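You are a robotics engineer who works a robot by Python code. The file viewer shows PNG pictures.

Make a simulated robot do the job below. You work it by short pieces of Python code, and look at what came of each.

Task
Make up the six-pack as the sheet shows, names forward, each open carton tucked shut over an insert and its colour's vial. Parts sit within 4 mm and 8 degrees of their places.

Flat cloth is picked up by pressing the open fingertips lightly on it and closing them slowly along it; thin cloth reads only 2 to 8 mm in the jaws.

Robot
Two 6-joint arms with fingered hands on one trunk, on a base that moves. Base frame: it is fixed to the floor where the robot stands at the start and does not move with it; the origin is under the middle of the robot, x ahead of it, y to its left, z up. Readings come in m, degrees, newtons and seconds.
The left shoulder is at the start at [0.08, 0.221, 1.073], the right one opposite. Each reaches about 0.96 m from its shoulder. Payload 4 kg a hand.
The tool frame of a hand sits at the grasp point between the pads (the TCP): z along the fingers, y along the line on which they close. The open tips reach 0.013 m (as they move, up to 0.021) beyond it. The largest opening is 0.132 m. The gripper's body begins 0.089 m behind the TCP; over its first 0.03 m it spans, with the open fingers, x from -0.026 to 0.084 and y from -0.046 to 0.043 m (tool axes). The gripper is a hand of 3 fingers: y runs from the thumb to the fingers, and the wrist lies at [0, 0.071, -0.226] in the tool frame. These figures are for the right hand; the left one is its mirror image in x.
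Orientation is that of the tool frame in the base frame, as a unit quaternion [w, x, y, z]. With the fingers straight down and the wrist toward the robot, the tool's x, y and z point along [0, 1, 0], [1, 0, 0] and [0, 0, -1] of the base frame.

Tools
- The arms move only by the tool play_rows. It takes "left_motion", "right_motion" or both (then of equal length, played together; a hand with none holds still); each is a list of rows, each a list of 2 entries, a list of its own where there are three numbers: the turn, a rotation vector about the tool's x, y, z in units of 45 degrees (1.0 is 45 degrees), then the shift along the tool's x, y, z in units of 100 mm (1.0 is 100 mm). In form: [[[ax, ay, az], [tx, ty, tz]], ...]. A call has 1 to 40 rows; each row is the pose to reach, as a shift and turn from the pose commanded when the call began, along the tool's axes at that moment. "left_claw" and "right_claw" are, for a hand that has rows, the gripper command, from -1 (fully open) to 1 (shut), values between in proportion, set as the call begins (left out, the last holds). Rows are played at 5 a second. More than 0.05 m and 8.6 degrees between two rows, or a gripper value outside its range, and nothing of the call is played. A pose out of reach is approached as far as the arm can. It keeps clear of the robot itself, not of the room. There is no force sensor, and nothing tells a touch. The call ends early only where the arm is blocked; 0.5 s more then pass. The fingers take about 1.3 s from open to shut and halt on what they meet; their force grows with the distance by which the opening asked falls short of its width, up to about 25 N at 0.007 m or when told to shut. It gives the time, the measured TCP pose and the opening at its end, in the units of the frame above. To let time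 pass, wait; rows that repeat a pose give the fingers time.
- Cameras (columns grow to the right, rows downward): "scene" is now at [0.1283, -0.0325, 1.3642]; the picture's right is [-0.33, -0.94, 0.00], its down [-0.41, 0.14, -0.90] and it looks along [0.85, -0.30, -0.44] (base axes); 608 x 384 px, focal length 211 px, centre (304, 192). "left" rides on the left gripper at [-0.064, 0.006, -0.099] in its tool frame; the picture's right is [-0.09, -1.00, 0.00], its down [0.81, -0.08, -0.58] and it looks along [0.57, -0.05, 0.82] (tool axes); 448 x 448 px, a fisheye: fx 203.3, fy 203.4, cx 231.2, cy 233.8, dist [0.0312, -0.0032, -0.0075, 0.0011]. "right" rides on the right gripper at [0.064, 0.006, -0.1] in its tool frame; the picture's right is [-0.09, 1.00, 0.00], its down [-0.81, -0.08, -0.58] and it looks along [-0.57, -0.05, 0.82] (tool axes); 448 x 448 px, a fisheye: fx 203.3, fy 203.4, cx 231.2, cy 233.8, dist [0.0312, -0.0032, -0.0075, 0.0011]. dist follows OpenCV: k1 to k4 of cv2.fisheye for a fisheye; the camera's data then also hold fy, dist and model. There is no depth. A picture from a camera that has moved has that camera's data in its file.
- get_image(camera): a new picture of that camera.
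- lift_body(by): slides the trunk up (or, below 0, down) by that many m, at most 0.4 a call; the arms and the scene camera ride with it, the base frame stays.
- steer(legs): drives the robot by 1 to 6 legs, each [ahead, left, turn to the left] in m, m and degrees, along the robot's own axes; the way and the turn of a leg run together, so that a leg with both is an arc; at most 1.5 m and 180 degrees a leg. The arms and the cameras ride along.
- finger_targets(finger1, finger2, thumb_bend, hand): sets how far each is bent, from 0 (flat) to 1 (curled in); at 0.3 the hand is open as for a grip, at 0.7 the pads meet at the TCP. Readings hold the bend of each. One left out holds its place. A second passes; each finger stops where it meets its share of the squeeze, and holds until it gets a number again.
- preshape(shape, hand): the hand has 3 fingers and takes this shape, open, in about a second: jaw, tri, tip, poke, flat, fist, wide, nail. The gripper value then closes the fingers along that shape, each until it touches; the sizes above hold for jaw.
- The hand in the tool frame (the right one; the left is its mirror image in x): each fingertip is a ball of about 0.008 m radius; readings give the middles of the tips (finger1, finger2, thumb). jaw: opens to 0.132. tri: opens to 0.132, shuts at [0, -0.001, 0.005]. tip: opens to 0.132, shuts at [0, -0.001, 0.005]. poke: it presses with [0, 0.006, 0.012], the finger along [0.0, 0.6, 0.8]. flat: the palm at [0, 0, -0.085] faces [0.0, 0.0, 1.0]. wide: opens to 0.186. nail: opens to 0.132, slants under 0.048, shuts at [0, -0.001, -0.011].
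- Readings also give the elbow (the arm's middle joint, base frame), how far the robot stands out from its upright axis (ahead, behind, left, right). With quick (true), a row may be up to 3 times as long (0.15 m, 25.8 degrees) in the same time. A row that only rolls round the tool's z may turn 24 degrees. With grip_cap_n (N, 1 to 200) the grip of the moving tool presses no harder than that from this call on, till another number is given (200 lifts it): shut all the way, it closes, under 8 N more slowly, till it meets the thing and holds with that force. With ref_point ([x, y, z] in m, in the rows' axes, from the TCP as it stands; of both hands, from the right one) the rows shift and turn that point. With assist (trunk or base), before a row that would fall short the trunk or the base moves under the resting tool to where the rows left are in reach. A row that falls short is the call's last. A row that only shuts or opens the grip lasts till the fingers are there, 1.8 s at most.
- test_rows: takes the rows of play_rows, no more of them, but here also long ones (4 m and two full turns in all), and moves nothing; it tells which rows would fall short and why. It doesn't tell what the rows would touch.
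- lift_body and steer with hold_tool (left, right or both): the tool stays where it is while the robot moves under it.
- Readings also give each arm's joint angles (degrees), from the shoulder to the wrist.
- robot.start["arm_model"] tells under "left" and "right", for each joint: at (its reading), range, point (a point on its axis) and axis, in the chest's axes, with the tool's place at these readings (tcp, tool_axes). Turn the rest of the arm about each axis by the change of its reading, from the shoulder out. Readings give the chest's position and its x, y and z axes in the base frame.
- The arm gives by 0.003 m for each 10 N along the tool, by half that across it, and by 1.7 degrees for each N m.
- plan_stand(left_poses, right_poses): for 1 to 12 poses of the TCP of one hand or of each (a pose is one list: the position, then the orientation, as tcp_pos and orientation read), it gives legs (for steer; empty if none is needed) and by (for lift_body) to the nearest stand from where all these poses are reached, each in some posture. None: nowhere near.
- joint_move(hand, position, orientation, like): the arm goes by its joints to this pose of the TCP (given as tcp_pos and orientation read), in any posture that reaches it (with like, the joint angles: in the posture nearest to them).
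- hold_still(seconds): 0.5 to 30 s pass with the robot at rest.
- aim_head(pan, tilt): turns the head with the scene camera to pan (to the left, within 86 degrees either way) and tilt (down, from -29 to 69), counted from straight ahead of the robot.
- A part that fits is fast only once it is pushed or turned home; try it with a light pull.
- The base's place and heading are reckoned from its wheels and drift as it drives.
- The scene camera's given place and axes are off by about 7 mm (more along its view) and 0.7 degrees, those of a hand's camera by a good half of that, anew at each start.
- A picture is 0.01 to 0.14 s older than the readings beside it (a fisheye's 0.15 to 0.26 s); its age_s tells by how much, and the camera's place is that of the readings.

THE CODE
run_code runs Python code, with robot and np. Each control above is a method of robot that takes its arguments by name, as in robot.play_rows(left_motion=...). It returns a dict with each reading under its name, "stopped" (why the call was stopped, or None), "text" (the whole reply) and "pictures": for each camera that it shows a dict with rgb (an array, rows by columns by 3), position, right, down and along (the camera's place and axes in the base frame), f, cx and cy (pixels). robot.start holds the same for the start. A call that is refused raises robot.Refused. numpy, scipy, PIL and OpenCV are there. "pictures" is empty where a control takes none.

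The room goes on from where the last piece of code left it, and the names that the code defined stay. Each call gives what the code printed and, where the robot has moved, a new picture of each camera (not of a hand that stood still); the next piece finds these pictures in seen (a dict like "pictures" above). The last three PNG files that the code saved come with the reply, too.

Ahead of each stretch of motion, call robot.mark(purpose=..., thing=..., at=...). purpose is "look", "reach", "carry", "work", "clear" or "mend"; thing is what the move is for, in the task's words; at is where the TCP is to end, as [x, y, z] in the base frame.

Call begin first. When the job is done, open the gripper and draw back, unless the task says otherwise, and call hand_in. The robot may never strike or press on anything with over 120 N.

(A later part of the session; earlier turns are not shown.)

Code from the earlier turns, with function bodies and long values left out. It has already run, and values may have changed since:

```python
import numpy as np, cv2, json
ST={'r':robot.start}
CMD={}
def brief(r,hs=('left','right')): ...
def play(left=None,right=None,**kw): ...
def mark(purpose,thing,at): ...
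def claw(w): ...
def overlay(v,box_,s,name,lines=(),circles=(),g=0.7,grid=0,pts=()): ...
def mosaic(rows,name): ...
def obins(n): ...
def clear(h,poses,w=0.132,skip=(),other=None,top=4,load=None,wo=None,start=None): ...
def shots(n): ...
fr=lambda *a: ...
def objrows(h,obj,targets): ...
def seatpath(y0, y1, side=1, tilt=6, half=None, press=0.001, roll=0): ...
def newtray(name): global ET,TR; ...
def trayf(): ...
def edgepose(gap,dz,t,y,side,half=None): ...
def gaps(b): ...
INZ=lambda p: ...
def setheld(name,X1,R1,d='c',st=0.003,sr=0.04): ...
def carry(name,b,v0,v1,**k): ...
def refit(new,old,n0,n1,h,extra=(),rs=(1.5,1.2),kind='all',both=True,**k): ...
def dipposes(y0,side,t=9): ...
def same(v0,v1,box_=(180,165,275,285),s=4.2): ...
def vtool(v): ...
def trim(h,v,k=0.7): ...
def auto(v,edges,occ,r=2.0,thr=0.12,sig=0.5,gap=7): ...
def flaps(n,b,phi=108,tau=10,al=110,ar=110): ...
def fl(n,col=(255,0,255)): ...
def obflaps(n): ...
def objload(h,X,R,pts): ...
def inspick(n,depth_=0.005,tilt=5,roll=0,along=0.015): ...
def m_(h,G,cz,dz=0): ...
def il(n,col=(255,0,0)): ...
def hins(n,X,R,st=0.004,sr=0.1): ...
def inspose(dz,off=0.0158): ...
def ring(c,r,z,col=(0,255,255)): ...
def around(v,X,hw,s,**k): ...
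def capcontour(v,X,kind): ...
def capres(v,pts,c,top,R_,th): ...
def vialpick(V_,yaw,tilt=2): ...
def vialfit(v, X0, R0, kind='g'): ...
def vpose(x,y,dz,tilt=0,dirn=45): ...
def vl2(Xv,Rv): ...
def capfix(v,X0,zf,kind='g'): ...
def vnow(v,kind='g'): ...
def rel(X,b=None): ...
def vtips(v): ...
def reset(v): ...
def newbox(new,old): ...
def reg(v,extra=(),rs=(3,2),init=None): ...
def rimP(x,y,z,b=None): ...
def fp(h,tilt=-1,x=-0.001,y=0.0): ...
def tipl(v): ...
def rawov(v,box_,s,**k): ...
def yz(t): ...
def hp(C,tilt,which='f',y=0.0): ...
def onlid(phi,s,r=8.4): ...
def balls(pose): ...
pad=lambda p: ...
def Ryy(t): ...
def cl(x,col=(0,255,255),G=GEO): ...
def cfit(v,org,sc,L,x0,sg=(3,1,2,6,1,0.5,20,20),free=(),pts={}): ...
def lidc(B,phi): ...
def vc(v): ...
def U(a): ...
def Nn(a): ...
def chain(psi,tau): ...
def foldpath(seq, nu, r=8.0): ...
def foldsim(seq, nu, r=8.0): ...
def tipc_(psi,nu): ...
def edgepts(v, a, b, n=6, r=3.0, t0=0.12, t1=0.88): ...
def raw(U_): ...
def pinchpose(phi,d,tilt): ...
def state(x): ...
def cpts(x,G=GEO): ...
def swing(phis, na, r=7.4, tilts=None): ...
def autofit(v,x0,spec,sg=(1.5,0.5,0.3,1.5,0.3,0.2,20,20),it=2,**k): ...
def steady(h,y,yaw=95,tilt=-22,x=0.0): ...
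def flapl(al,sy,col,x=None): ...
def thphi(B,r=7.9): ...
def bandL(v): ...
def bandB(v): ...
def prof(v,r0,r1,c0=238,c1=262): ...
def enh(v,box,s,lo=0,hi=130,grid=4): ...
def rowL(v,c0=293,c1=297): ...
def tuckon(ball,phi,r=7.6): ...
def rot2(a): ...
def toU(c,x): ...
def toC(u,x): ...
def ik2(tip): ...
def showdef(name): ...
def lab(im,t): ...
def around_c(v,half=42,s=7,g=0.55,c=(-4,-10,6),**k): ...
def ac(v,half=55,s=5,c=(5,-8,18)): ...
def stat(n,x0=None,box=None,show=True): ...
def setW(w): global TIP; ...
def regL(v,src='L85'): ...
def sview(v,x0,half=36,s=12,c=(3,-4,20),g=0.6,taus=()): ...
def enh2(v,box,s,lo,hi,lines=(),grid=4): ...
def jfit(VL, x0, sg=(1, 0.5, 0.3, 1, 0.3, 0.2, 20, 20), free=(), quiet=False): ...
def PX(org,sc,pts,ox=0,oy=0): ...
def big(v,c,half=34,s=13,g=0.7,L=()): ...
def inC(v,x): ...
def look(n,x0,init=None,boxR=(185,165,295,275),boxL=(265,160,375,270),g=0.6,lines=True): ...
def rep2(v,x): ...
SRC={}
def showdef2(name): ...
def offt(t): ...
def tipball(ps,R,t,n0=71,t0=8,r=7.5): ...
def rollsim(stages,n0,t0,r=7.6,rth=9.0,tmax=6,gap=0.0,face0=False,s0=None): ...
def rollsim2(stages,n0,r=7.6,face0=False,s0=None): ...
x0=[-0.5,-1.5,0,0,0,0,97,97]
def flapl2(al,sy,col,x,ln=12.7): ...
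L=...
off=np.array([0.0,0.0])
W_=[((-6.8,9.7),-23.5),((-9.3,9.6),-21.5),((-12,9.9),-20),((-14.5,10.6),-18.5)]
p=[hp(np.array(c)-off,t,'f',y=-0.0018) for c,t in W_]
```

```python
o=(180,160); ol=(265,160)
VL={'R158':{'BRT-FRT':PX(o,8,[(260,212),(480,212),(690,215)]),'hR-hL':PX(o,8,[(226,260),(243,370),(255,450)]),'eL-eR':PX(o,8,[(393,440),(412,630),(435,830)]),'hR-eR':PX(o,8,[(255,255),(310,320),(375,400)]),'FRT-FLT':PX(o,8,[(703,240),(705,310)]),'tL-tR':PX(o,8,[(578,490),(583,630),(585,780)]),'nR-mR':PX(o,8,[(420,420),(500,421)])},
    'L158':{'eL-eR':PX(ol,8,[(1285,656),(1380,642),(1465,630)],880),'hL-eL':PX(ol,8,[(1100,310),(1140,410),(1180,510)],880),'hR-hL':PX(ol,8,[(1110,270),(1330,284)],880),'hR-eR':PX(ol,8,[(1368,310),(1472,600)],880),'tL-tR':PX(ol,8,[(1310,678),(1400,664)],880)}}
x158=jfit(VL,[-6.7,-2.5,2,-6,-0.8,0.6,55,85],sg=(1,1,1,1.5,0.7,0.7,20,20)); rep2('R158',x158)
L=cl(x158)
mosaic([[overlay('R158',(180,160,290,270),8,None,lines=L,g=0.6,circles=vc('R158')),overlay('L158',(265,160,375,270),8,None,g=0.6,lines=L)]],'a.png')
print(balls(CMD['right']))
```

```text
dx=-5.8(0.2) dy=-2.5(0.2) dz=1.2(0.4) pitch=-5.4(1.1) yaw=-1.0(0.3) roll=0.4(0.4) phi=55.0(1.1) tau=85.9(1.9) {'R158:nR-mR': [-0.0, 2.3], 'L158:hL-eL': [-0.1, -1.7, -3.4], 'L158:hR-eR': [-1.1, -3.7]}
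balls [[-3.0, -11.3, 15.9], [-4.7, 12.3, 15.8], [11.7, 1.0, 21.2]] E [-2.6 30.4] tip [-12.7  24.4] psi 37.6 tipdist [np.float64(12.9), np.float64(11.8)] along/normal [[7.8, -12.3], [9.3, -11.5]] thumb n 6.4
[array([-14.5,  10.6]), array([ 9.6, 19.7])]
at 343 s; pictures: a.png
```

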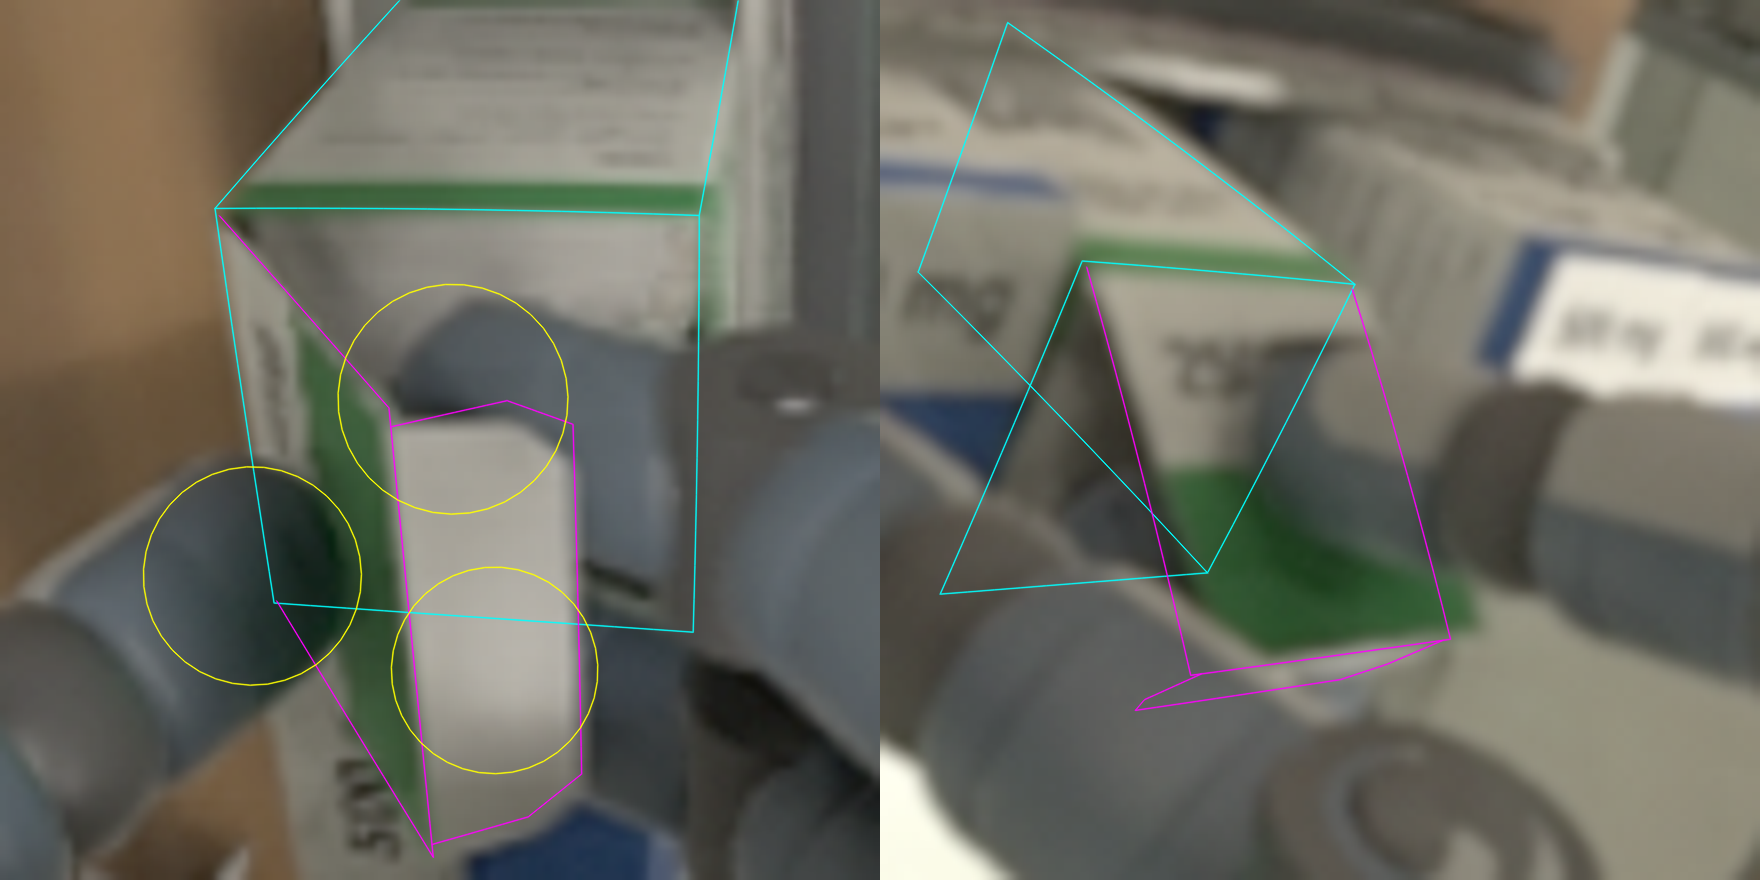

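```python
TIP={'f':np.array([0.0182,0.0052]),'th':np.array([-0.0186,0.0041])}
W_=[((-15,11),-19),((-14.5,11.5),-20),((-13,11.5),-20)]
p=[hp(np.array(c),t,'f',y=-0.0018) for c,t in W_]
print(balls(CMD['right']),[balls(q) for q in p])
mark('mend','green carton tuck flap',p[-1][0])
r=play(right=p,right_claw=claw(0.02))
look(159,[0,-2.3,0.5,0,0,0,55,80],'R158',boxR=(185,160,295,270))
```

```text
[array([-20. ,   8.8]), array([14.5, 21.5])] [[array([-15.,  11.]), array([19.4, 24. ])], [array([-14.5,  11.5]), array([19.7, 25.1])], [array([-13. ,  11.5]), array([21.2, 25.1])]]
t 344.2 stopped None chest [0.2769, -0.0038, 1.4717]
  right [ 0.4089 -0.1     0.9188] err mm [-2.2 -0.3  1.4] deg 0.2 w 0.0204 q [-33.7, -24.7, 0.0, 119.7, -40.8, -47.5, -131.2]
R159 t0=-1.2(0.2) r0=0.3(0.1) t1=1.4(0.2) r1=0.2(0.1) t2=1.5(0.2) r2=-0.4(0.1)
[[-11.7, -13.8, 13.5], [-11.9, 10.1, 12.5], [20.8, -0.6, 25.7]] [[0.0126, 0.0166, 0.0045], [-0.0113, 0.0171, 0.0052], [-0.0006, -0.0181, 0.0042]] [0.65, 0.65, 0.64] dx 0.46
at 344 s; pictures: scene, right, a.png
```

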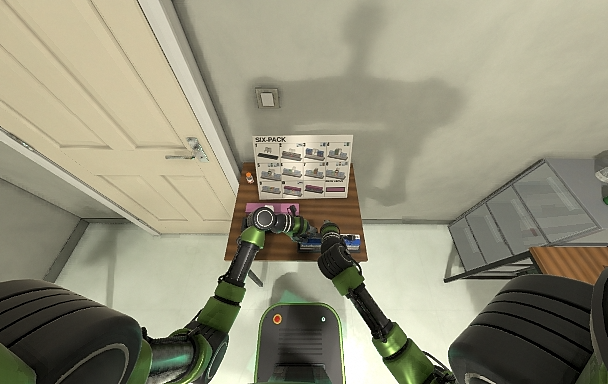

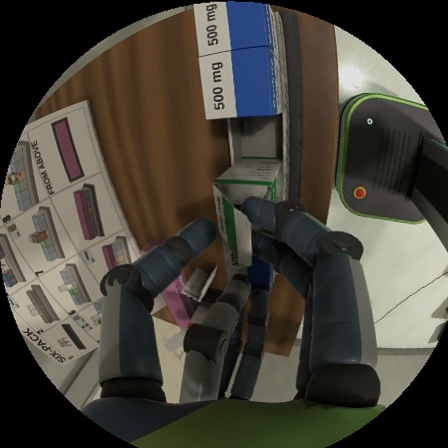

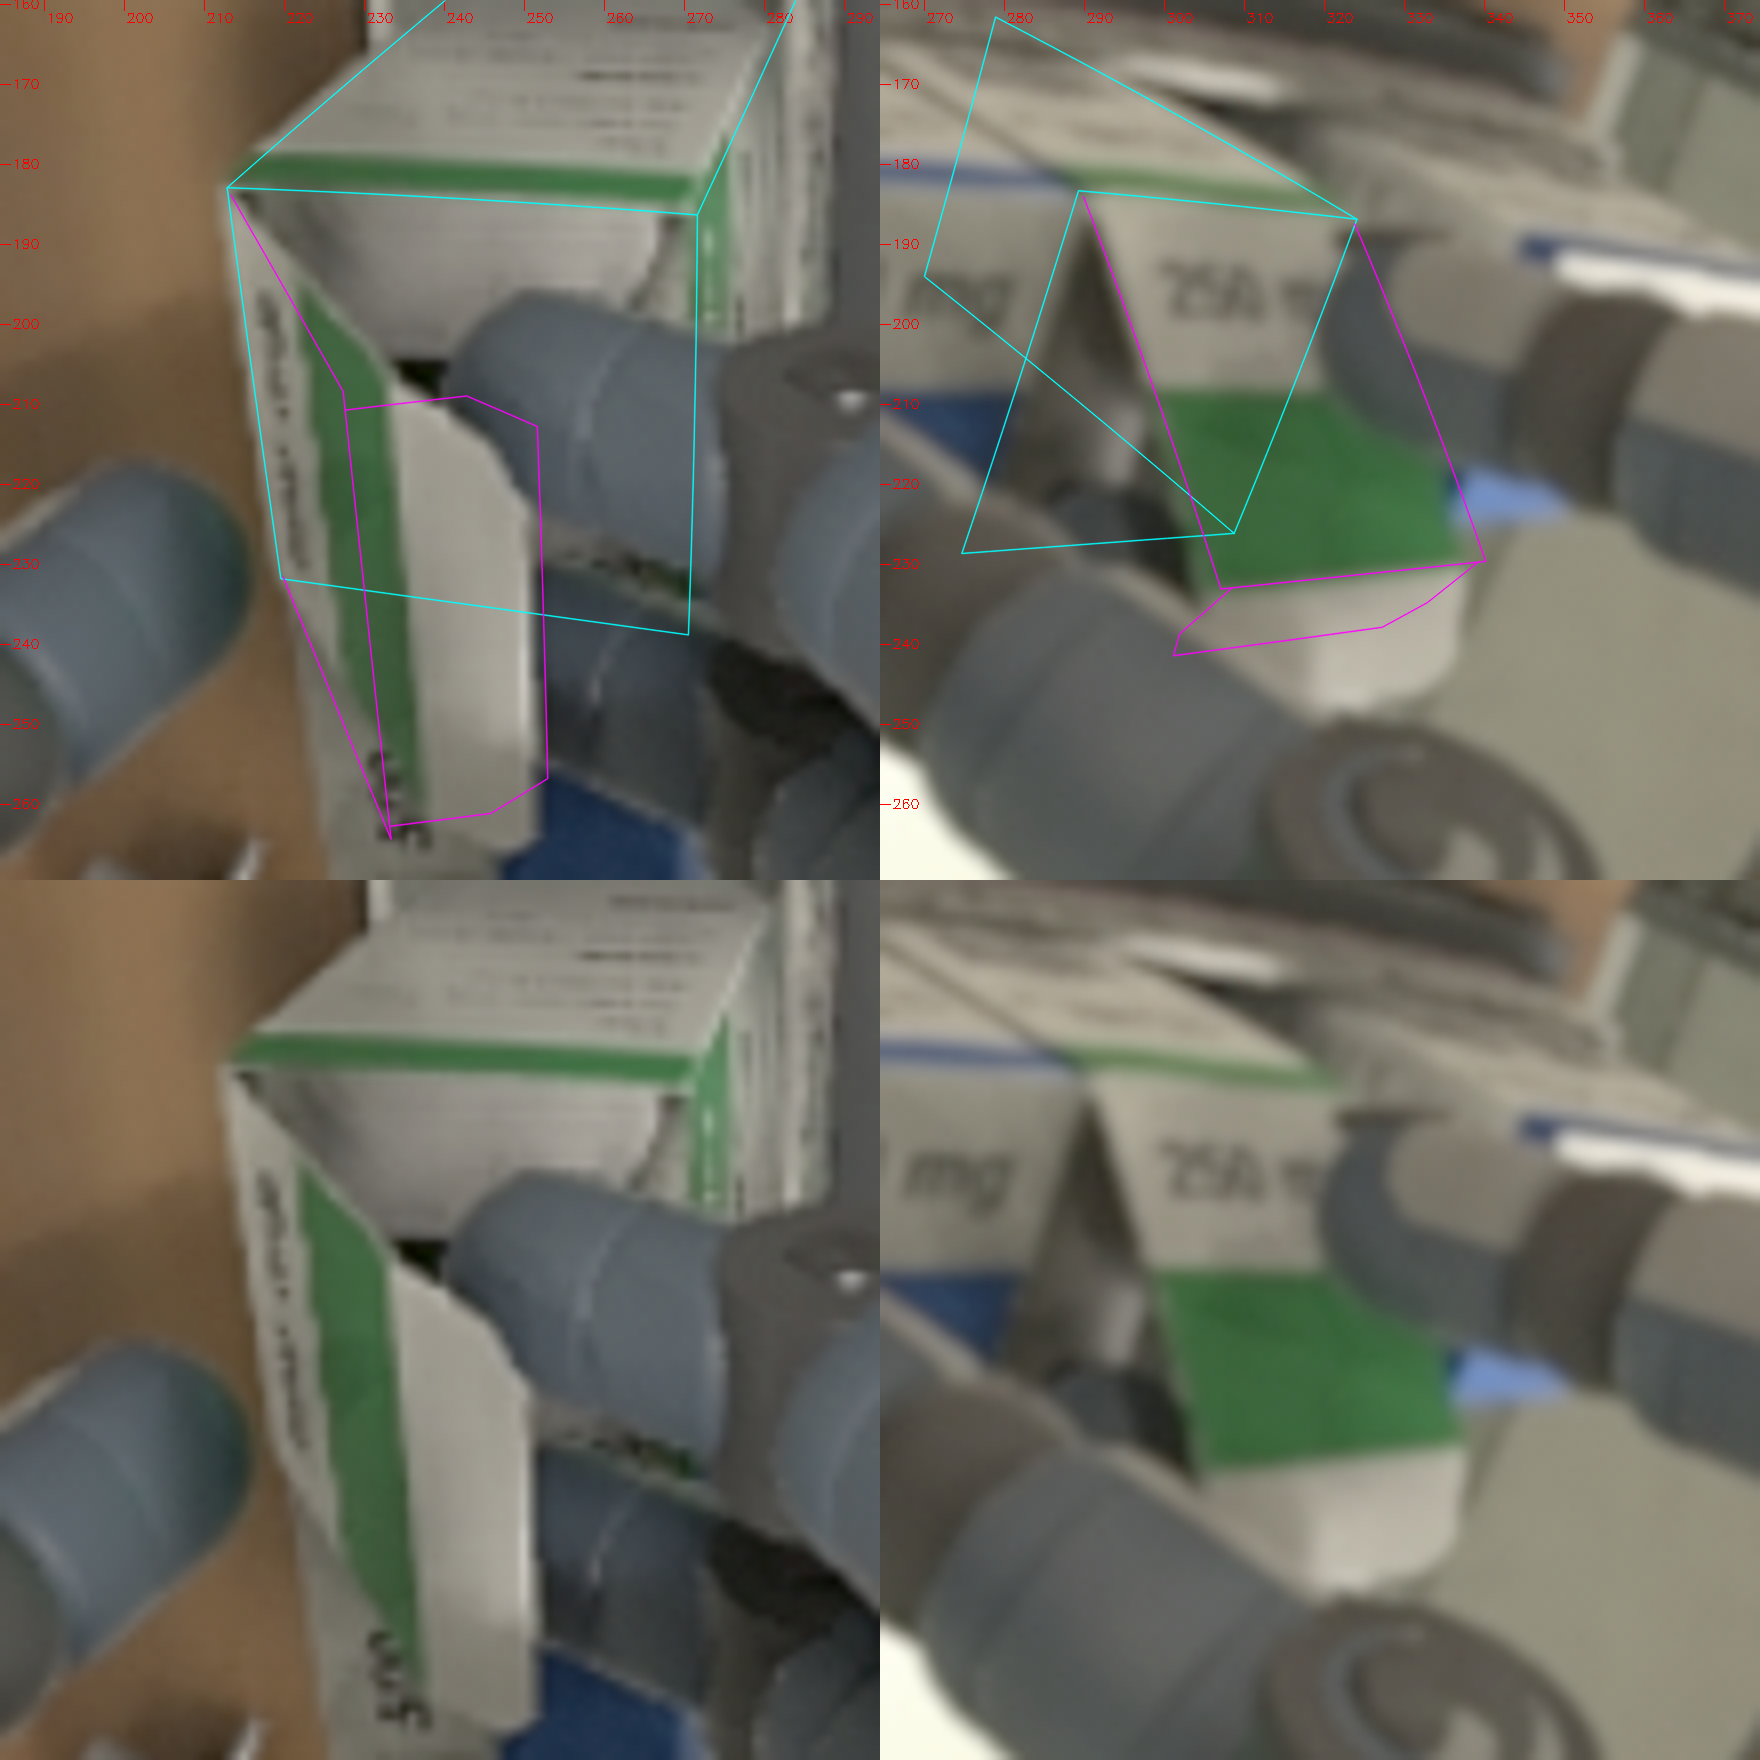

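```python
W_=[((-19,13.5),-20),((-25,14.5),-21),((-30,18),-20),((-32,25),-18.5),((-31,32),-17)]
p=[hp(np.array(c),t,'f',y=-0.002) for c,t in W_]
for q in p:
    f,t=balls(q); print(f,t,round(thphi(t,8.7),1),end='; ')
mark('mend','green carton tuck flap',rimP(-0.011,-0.002,0.048))
r=play(right=p)
TIP={'f':np.array([0.0143,0.0052]),'th':np.array([-0.0147,0.0041])}
p=[hp(np.array(c),-17,'f',y=-0.0022) for c in((-27.5,35.5),(-25.5,38.5))]
r=play(right=p,right_claw=claw(0.0122))
look(160,[0.5,-2.5,0.5,0,-0.8,0.6,49.5,28],'R145',boxR=(175,150,285,260))
```

```text
[-19.   13.5] [15.2 27.1] 64.2; [-25.   14.5] [ 8.9 28.7] 54.5; [-30.  18.] [ 4.2 31.6] 50.8; [-32.  25.] [ 2.5 37.7] 54.5; [-31.  32.] [ 3.9 43.8] 60.5; t 345.7 stopped None chest [0.2769, -0.0037, 1.4717]
  right [ 0.3929 -0.1004  0.9391] err mm [-0.8 -0.5  2. ] deg 0.3 w 0.0208 q [-34.8, -25.8, 0.0, 124.9, -36.7, -53.5, -135.3]
t 346.6 stopped None chest [0.2769, -0.0038, 1.4717]
  right [ 0.3937 -0.1016  0.9437] err mm [-1.8 -1.5  1.3] deg 0.3 w 0.0117 q [-34.5, -25.6, 0.0, 125.6, -36.1, -54.0, -136.3]
R160 t0=-1.4(0.3) r0=0.3(0.1) t1=-0.5(0.3) r1=0.2(0.1) t2=0.6(0.2) r2=-0.1(0.1)
[[-23.6, -13.6, 41.4], [-23.7, 10.0, 41.4], [-2.8, -1.7, 49.6]] [[0.0115, 0.0119, 0.0039], [-0.0121, 0.0121, 0.0037], [-0.0005, -0.0104, 0.0021]] [0.68, 0.68, 0.67] dx 0.33
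at 347 s; pictures: scene, right, a.png
```

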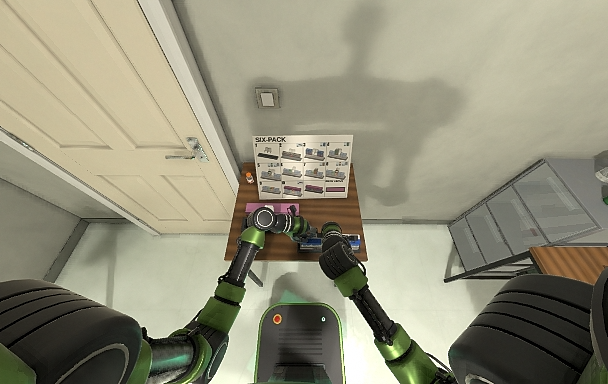

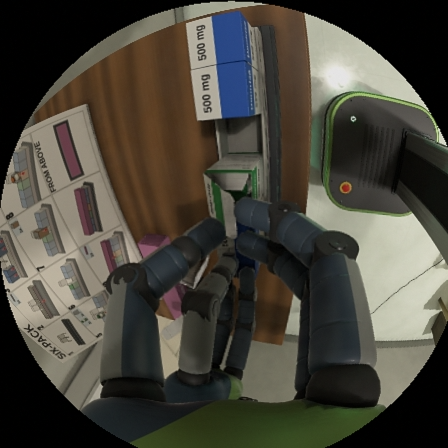

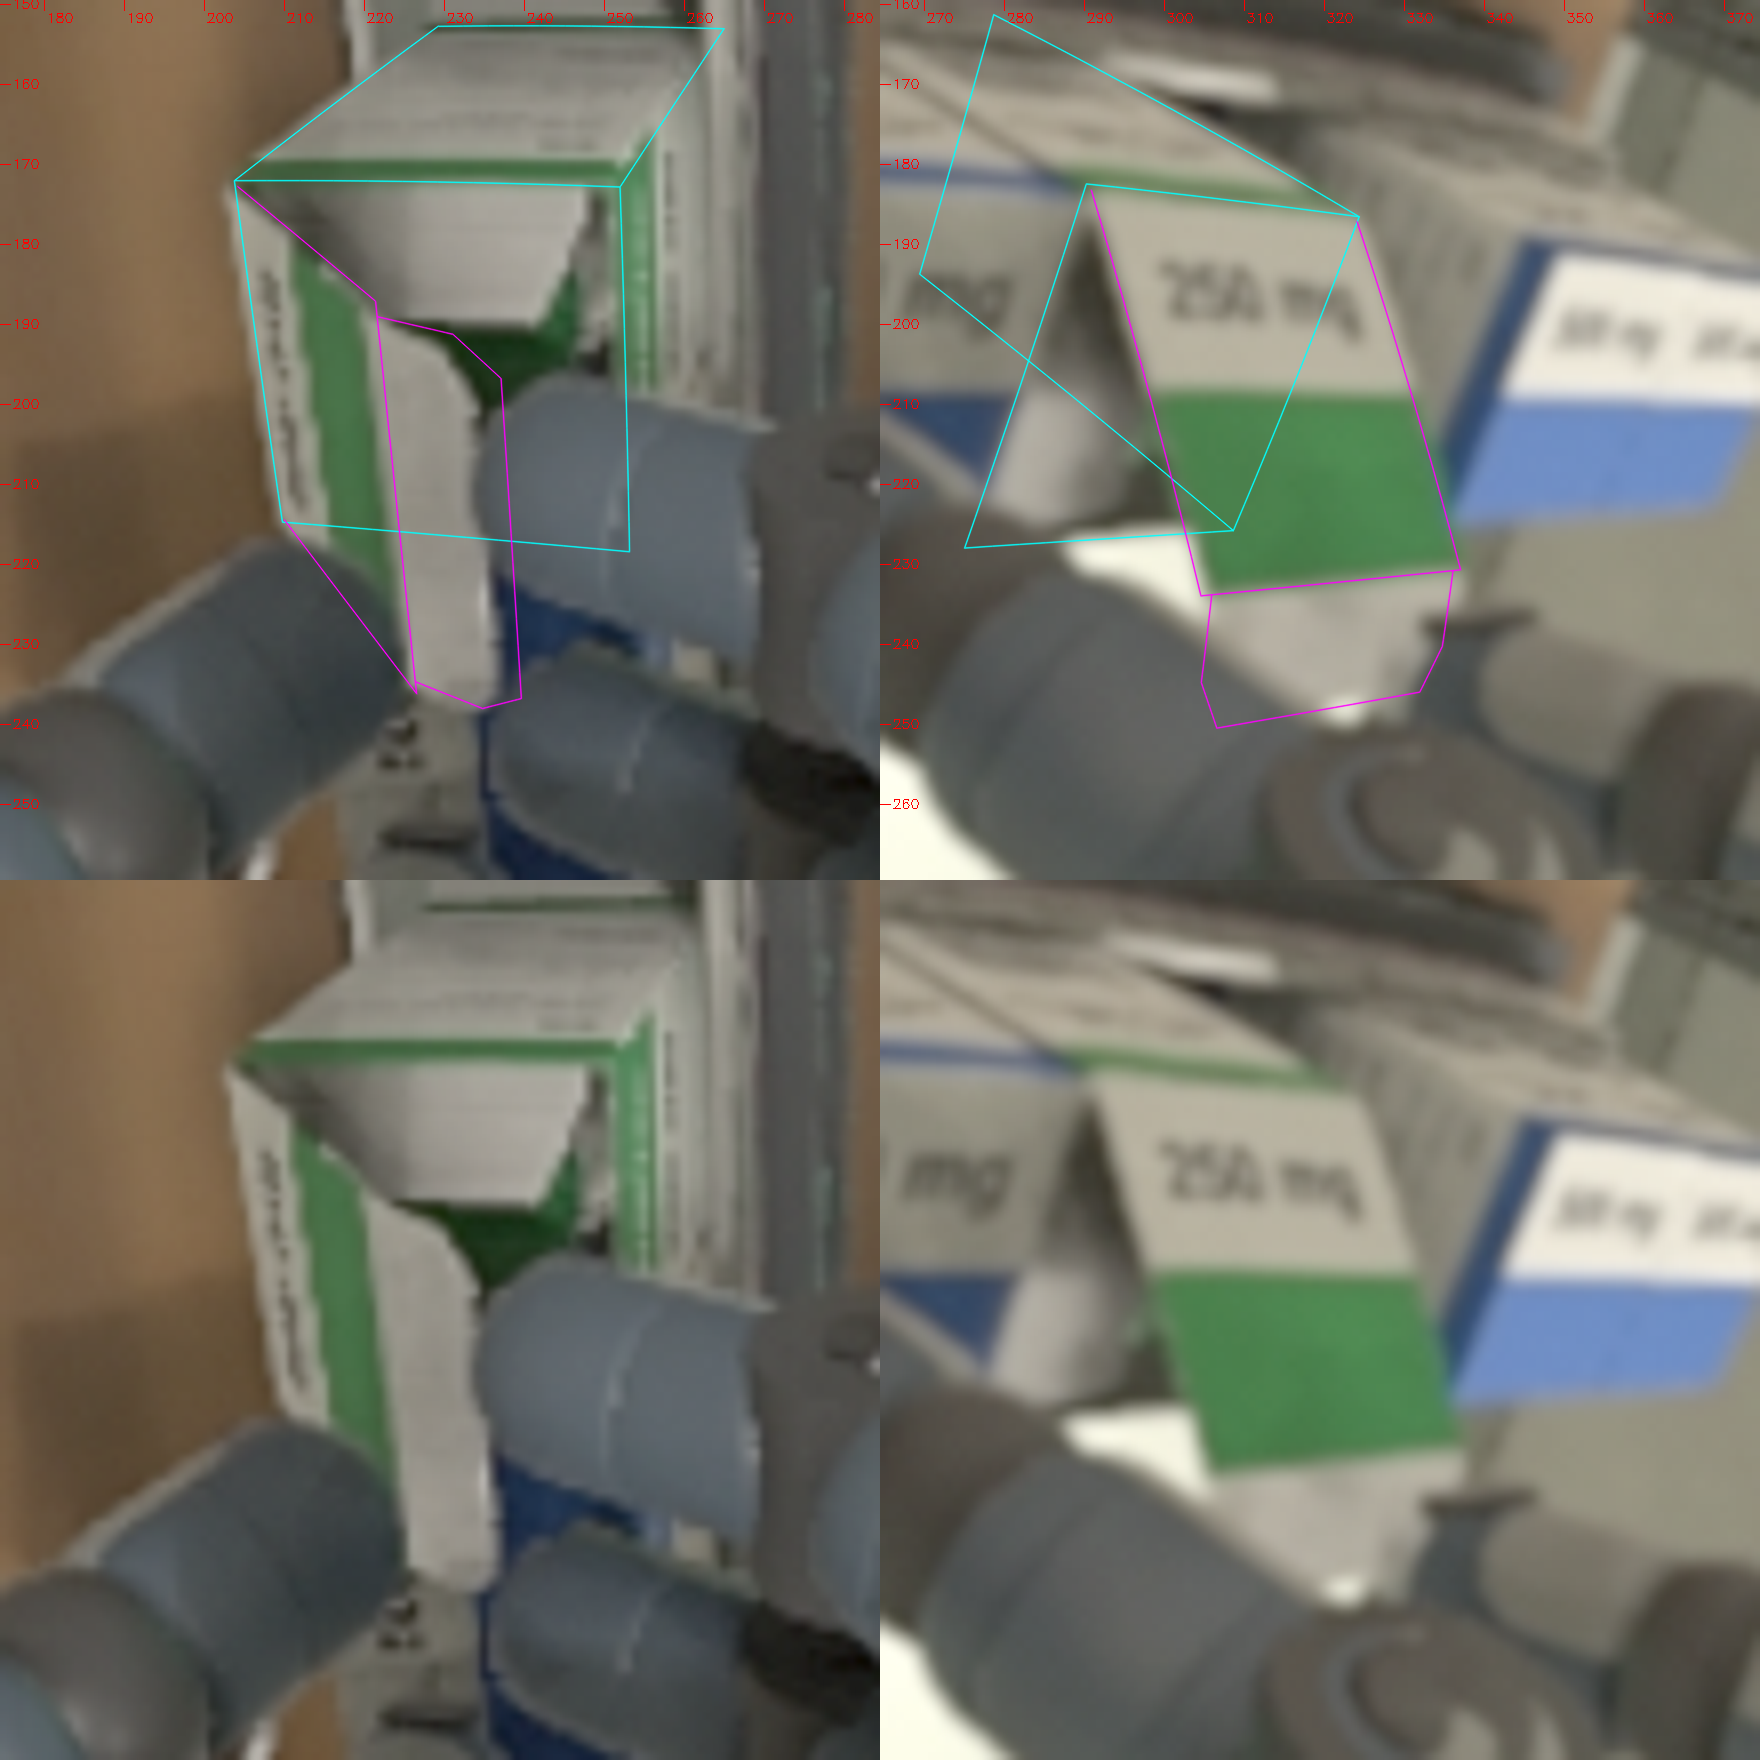

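```python
mark('mend','green carton tuck flap',CMD['right'][0])
r=robot.finger_targets(thumb_bend=0.652,hand='right'); ST['r']=r; brief(r,['right'])
look(161,[0.5,-2.5,0.5,0,-0.8,0.6,50.5,22],'R160',boxR=(175,150,285,260))
o=(175,150); ol=(265,160)
VL={'R160':{'BRT-FRT':PX(o,8,[(270,182),(430,182),(590,187)]),'hR-hL':PX(o,8,[(236,250),(256,380),(274,490)]),'eL-eR':PX(o,8,[(366,340),(385,500),(408,680)]),'tL-tR':PX(o,8,[(478,410),(492,600),(500,680)]),'hR-eR':PX(o,8,[(260,218),(310,255),(355,295)]),'FRT-FLT':PX(o,8,[(615,220),(619,330)]),'nR-mR':PX(o,8,[(385,322),(430,347)])},
    'L160':{'eL-eR':PX(ol,8,[(1225,594),(1340,583),(1450,570)],880),'hL-eL':PX(ol,8,[(1110,230),(1157,400),(1203,570)],880),'hR-hL':PX(ol,8,[(1130,195),(1330,218)],880),'hR-eR':PX(ol,8,[(1376,260),(1415,390),(1455,530)],880)}}
x160=jfit(VL,[0.4,-2.5,0.5,0,-0.8,0.6,50,22],sg=(1,1,0.5,0.7,0.5,0.5,20,30)); rep2('R160',x160); rep2('R161',x160)
print(balls(CMD['right']))
```

```text
t 347.7 stopped None chest [0.2768, -0.0038, 1.4717]
  right [ 0.3935 -0.1015  0.9436] err mm [-2.  -1.4  1.2] deg 0.3 w 0.0181 q [-34.5, -25.6, 0.0, 125.6, -36.1, -54.0, -136.3]
R161 t0=-1.4(0.2) r0=0.3(0.1) t1=-0.8(0.3) r1=0.3(0.1) t2=0.9(0.2) r2=-0.2(0.1)
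[[-25.8, -14.2, 38.7], [-24.8, 9.5, 39.6], [4.2, -2.0, 50.0]] [[0.012, 0.0146, 0.0053], [-0.0117, 0.0135, 0.0046], [-0.0003, -0.0173, 0.0032]] [0.66, 0.67, 0.65] dx 0.41
dx=0.9(0.1) dy=-2.5(0.2) dz=1.0(0.3) pitch=-0.3(0.6) yaw=-0.7(0.3) roll=0.5(0.3) phi=50.1(0.7) tau=20.3(1.8) {}
balls [[-24.1, -11.1, 40.6], [-24.6, 12.5, 40.5], [-3.4, 1.2, 48.6]] E [-5.1 28.5] tip [-15.3  34.4] psi 45.2 tipdist [np.float64(10.7), np.float64(11.1)] along/normal [[22.5, 1.0], [22.9, 0.7]] thumb n 14.2
balls [[-26.2, -11.8, 37.9], [-25.7, 11.9, 38.6], [3.5, 1.0, 49.0]] E [-5.1 28.5] tip [-15.3  34.4] psi 45.2 tipdist [np.float64(11.4), np.float64(11.2)] along/normal [[23.0, -2.4], [22.9, -1.5]] thumb n 19.7
[array([-25.5,  38.5]), array([ 1.9, 48. ])]
at 348 s; pictures: scene, right, a.png
```

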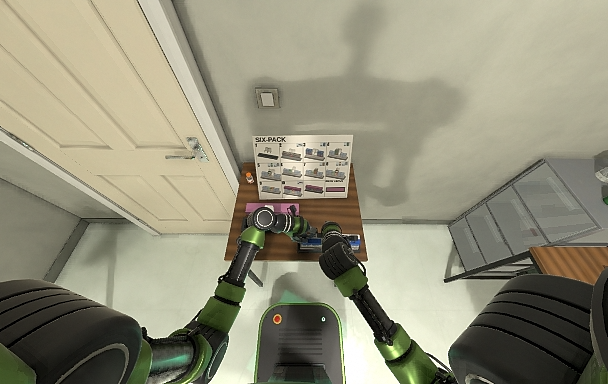

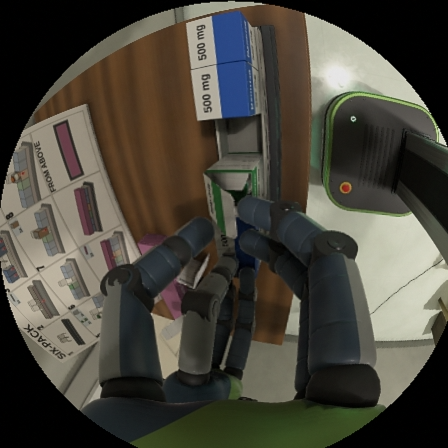

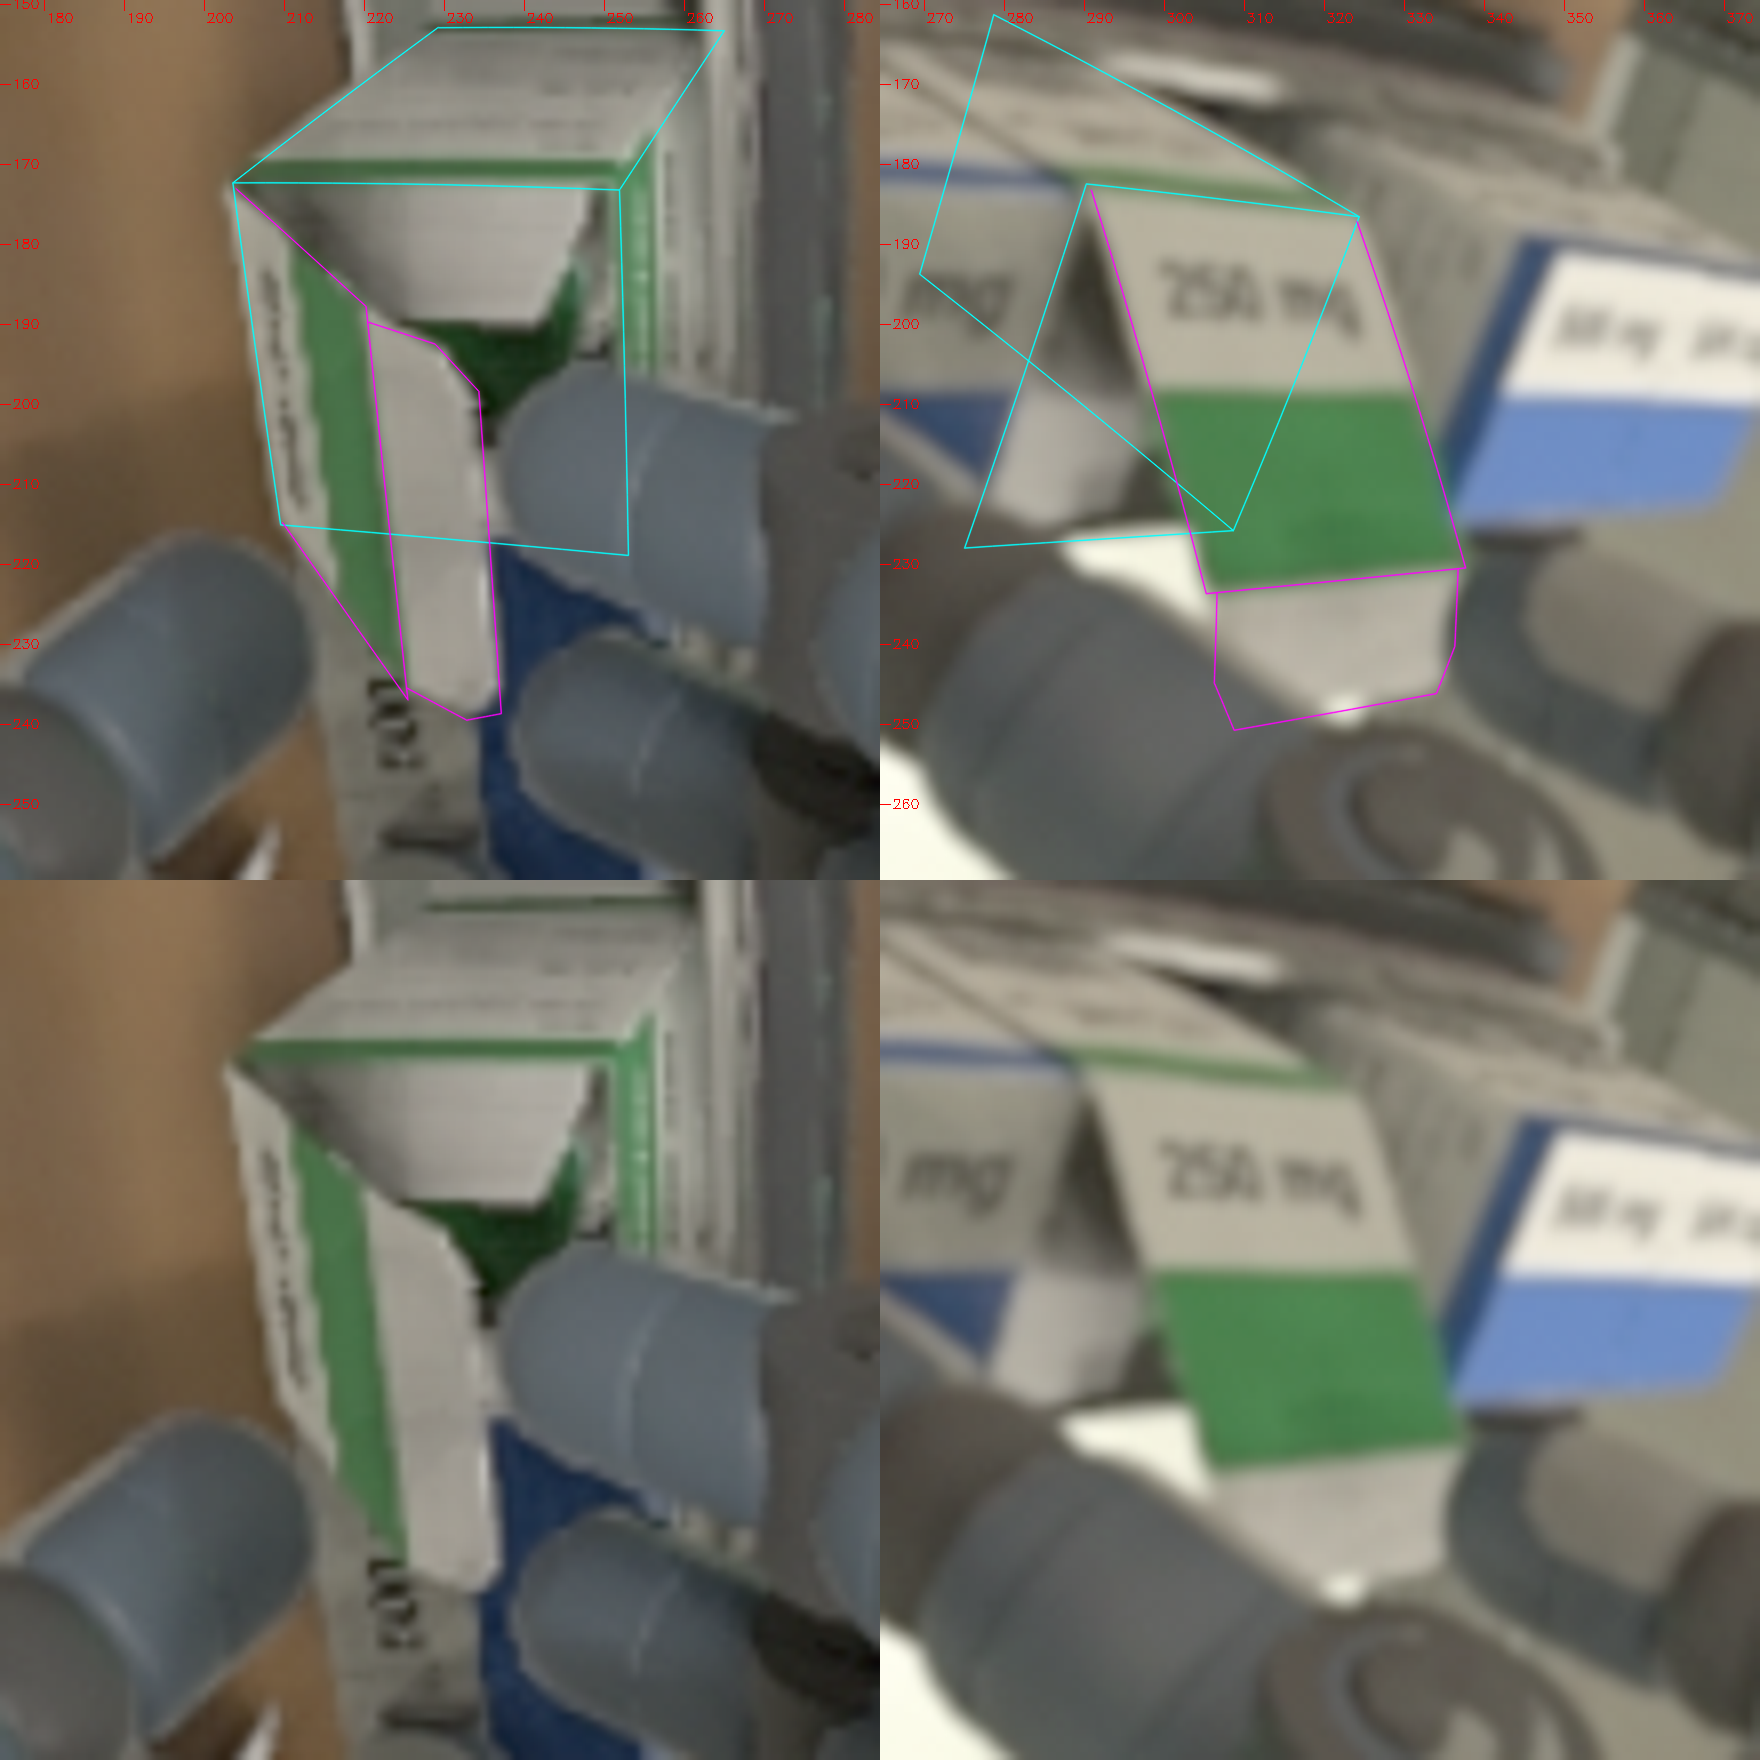

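```python
TIP={'f':np.array([0.0141,0.0050]),'th':np.array([-0.0169,0.0038])}
c0=balls(CMD['right'])[0]; offc=np.array([-25.9,38.5])-c0; print(c0,offc)
RS=rollsim2([(50.1,20,-17),(50.1,20.1,-17),(50.5,36,-17),(49,52,-17),(45,65,-17),(40,75,-17),(35,81,-16.5),(30.5,85,-16),(27,87,-15.5),(25,88,-15)],40,r=7.1)
W_=[(RS[0][0]+1.5*U(38),-17)]+RS
p=[hp(c-offc-np.array([0.2,0.6])*min(1,i/3),t,'f',y=-0.0026) for i,(c,t) in enumerate(W_)]
mark('mend','green carton tuck flap',p[-1][0])
r=play(right=p)
look(162,[0.5,-2.5,0.7,0,-0.8,0.6,25,88],'R149',boxR=(185,160,295,270))
```

```text
[-25.4  38.7] [-0.5 -0.2]
phi 50.1 tau 20 ball [-20.8  39. ] tilt -17.0 n 40 s 11.8 thumb [ 8.5 49.2] d 23.7 tip [-15.3  34.4]
phi 50.5 tau 36 ball [-21.8  36.2] tilt -17.0 n 40 s 11.8 thumb [ 7.5 46.4] d 20.8 tip [-16.3  31.7]
phi 49.0 tau 52 ball [-22.9  32. ] tilt -17.0 n 40 s 11.8 thumb [ 6.4 42.2] d 18.4 tip [-17.4  27.5]
phi 45.0 tau 65 ball [-24.   26.8] tilt -17.0 n 40 s 11.8 thumb [ 5.2 37.1] d 16.6 tip [-18.6  22.3]
phi 40.0 tau 75 ball [-24.8  21.8] tilt -17.0 n 40 s 11.8 thumb [ 4.5 32. ] d 15.3 tip [-19.4  17.2]
phi 35.0 tau 81 ball [-25.2  17.5] tilt -16.5 n 40 s 11.8 thumb [ 4.1 27.5] d 14.0 tip [-19.8  12.9]
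phi 30.5 tau 85 ball [-25.5  14. ] tilt -16.0 n 41 s 11.1 thumb [ 4.  23.7] d 12.8 tip [-20.1   9.4]
phi 27.0 tau 87 ball [-25.6  11.6] tilt -15.5 n 41 s 10.4 thumb [ 3.9 21. ] d 11.8 tip [-20.2   6.8]
phi 25.0 tau 88 ball [-25.7  10.2] tilt -15.0 n 41 s 10.0 thumb [ 3.9 19.4] d 11.1 tip [-20.2   5.3]
t 350.3 stopped None chest [0.2767, -0.0037, 1.4717]
  right [ 0.3947 -0.1001  0.9135] err mm [-1.1  0.4  0.4] deg 0.2 w 0.0194 q [-33.3, -24.5, 0.0, 120.7, -35.1, -51.7, -135.7]
R162 t0=-2.0(0.2) r0=0.2(0.1) t1=0.2(0.3) r1=0.4(0.1) t2=0.8(0.2) r2=-0.2(0.1)
[[-25.7, -13.8, 7.7], [-24.4, 10.2, 8.9], [6.9, -2.1, 16.7]] [[0.012, 0.0157, 0.0061], [-0.012, 0.0141, 0.0052], [0.0003, -0.0181, 0.0059]] [0.66, 0.66, 0.65] dx 2.9
at 350 s; pictures: scene, right, a.png
```

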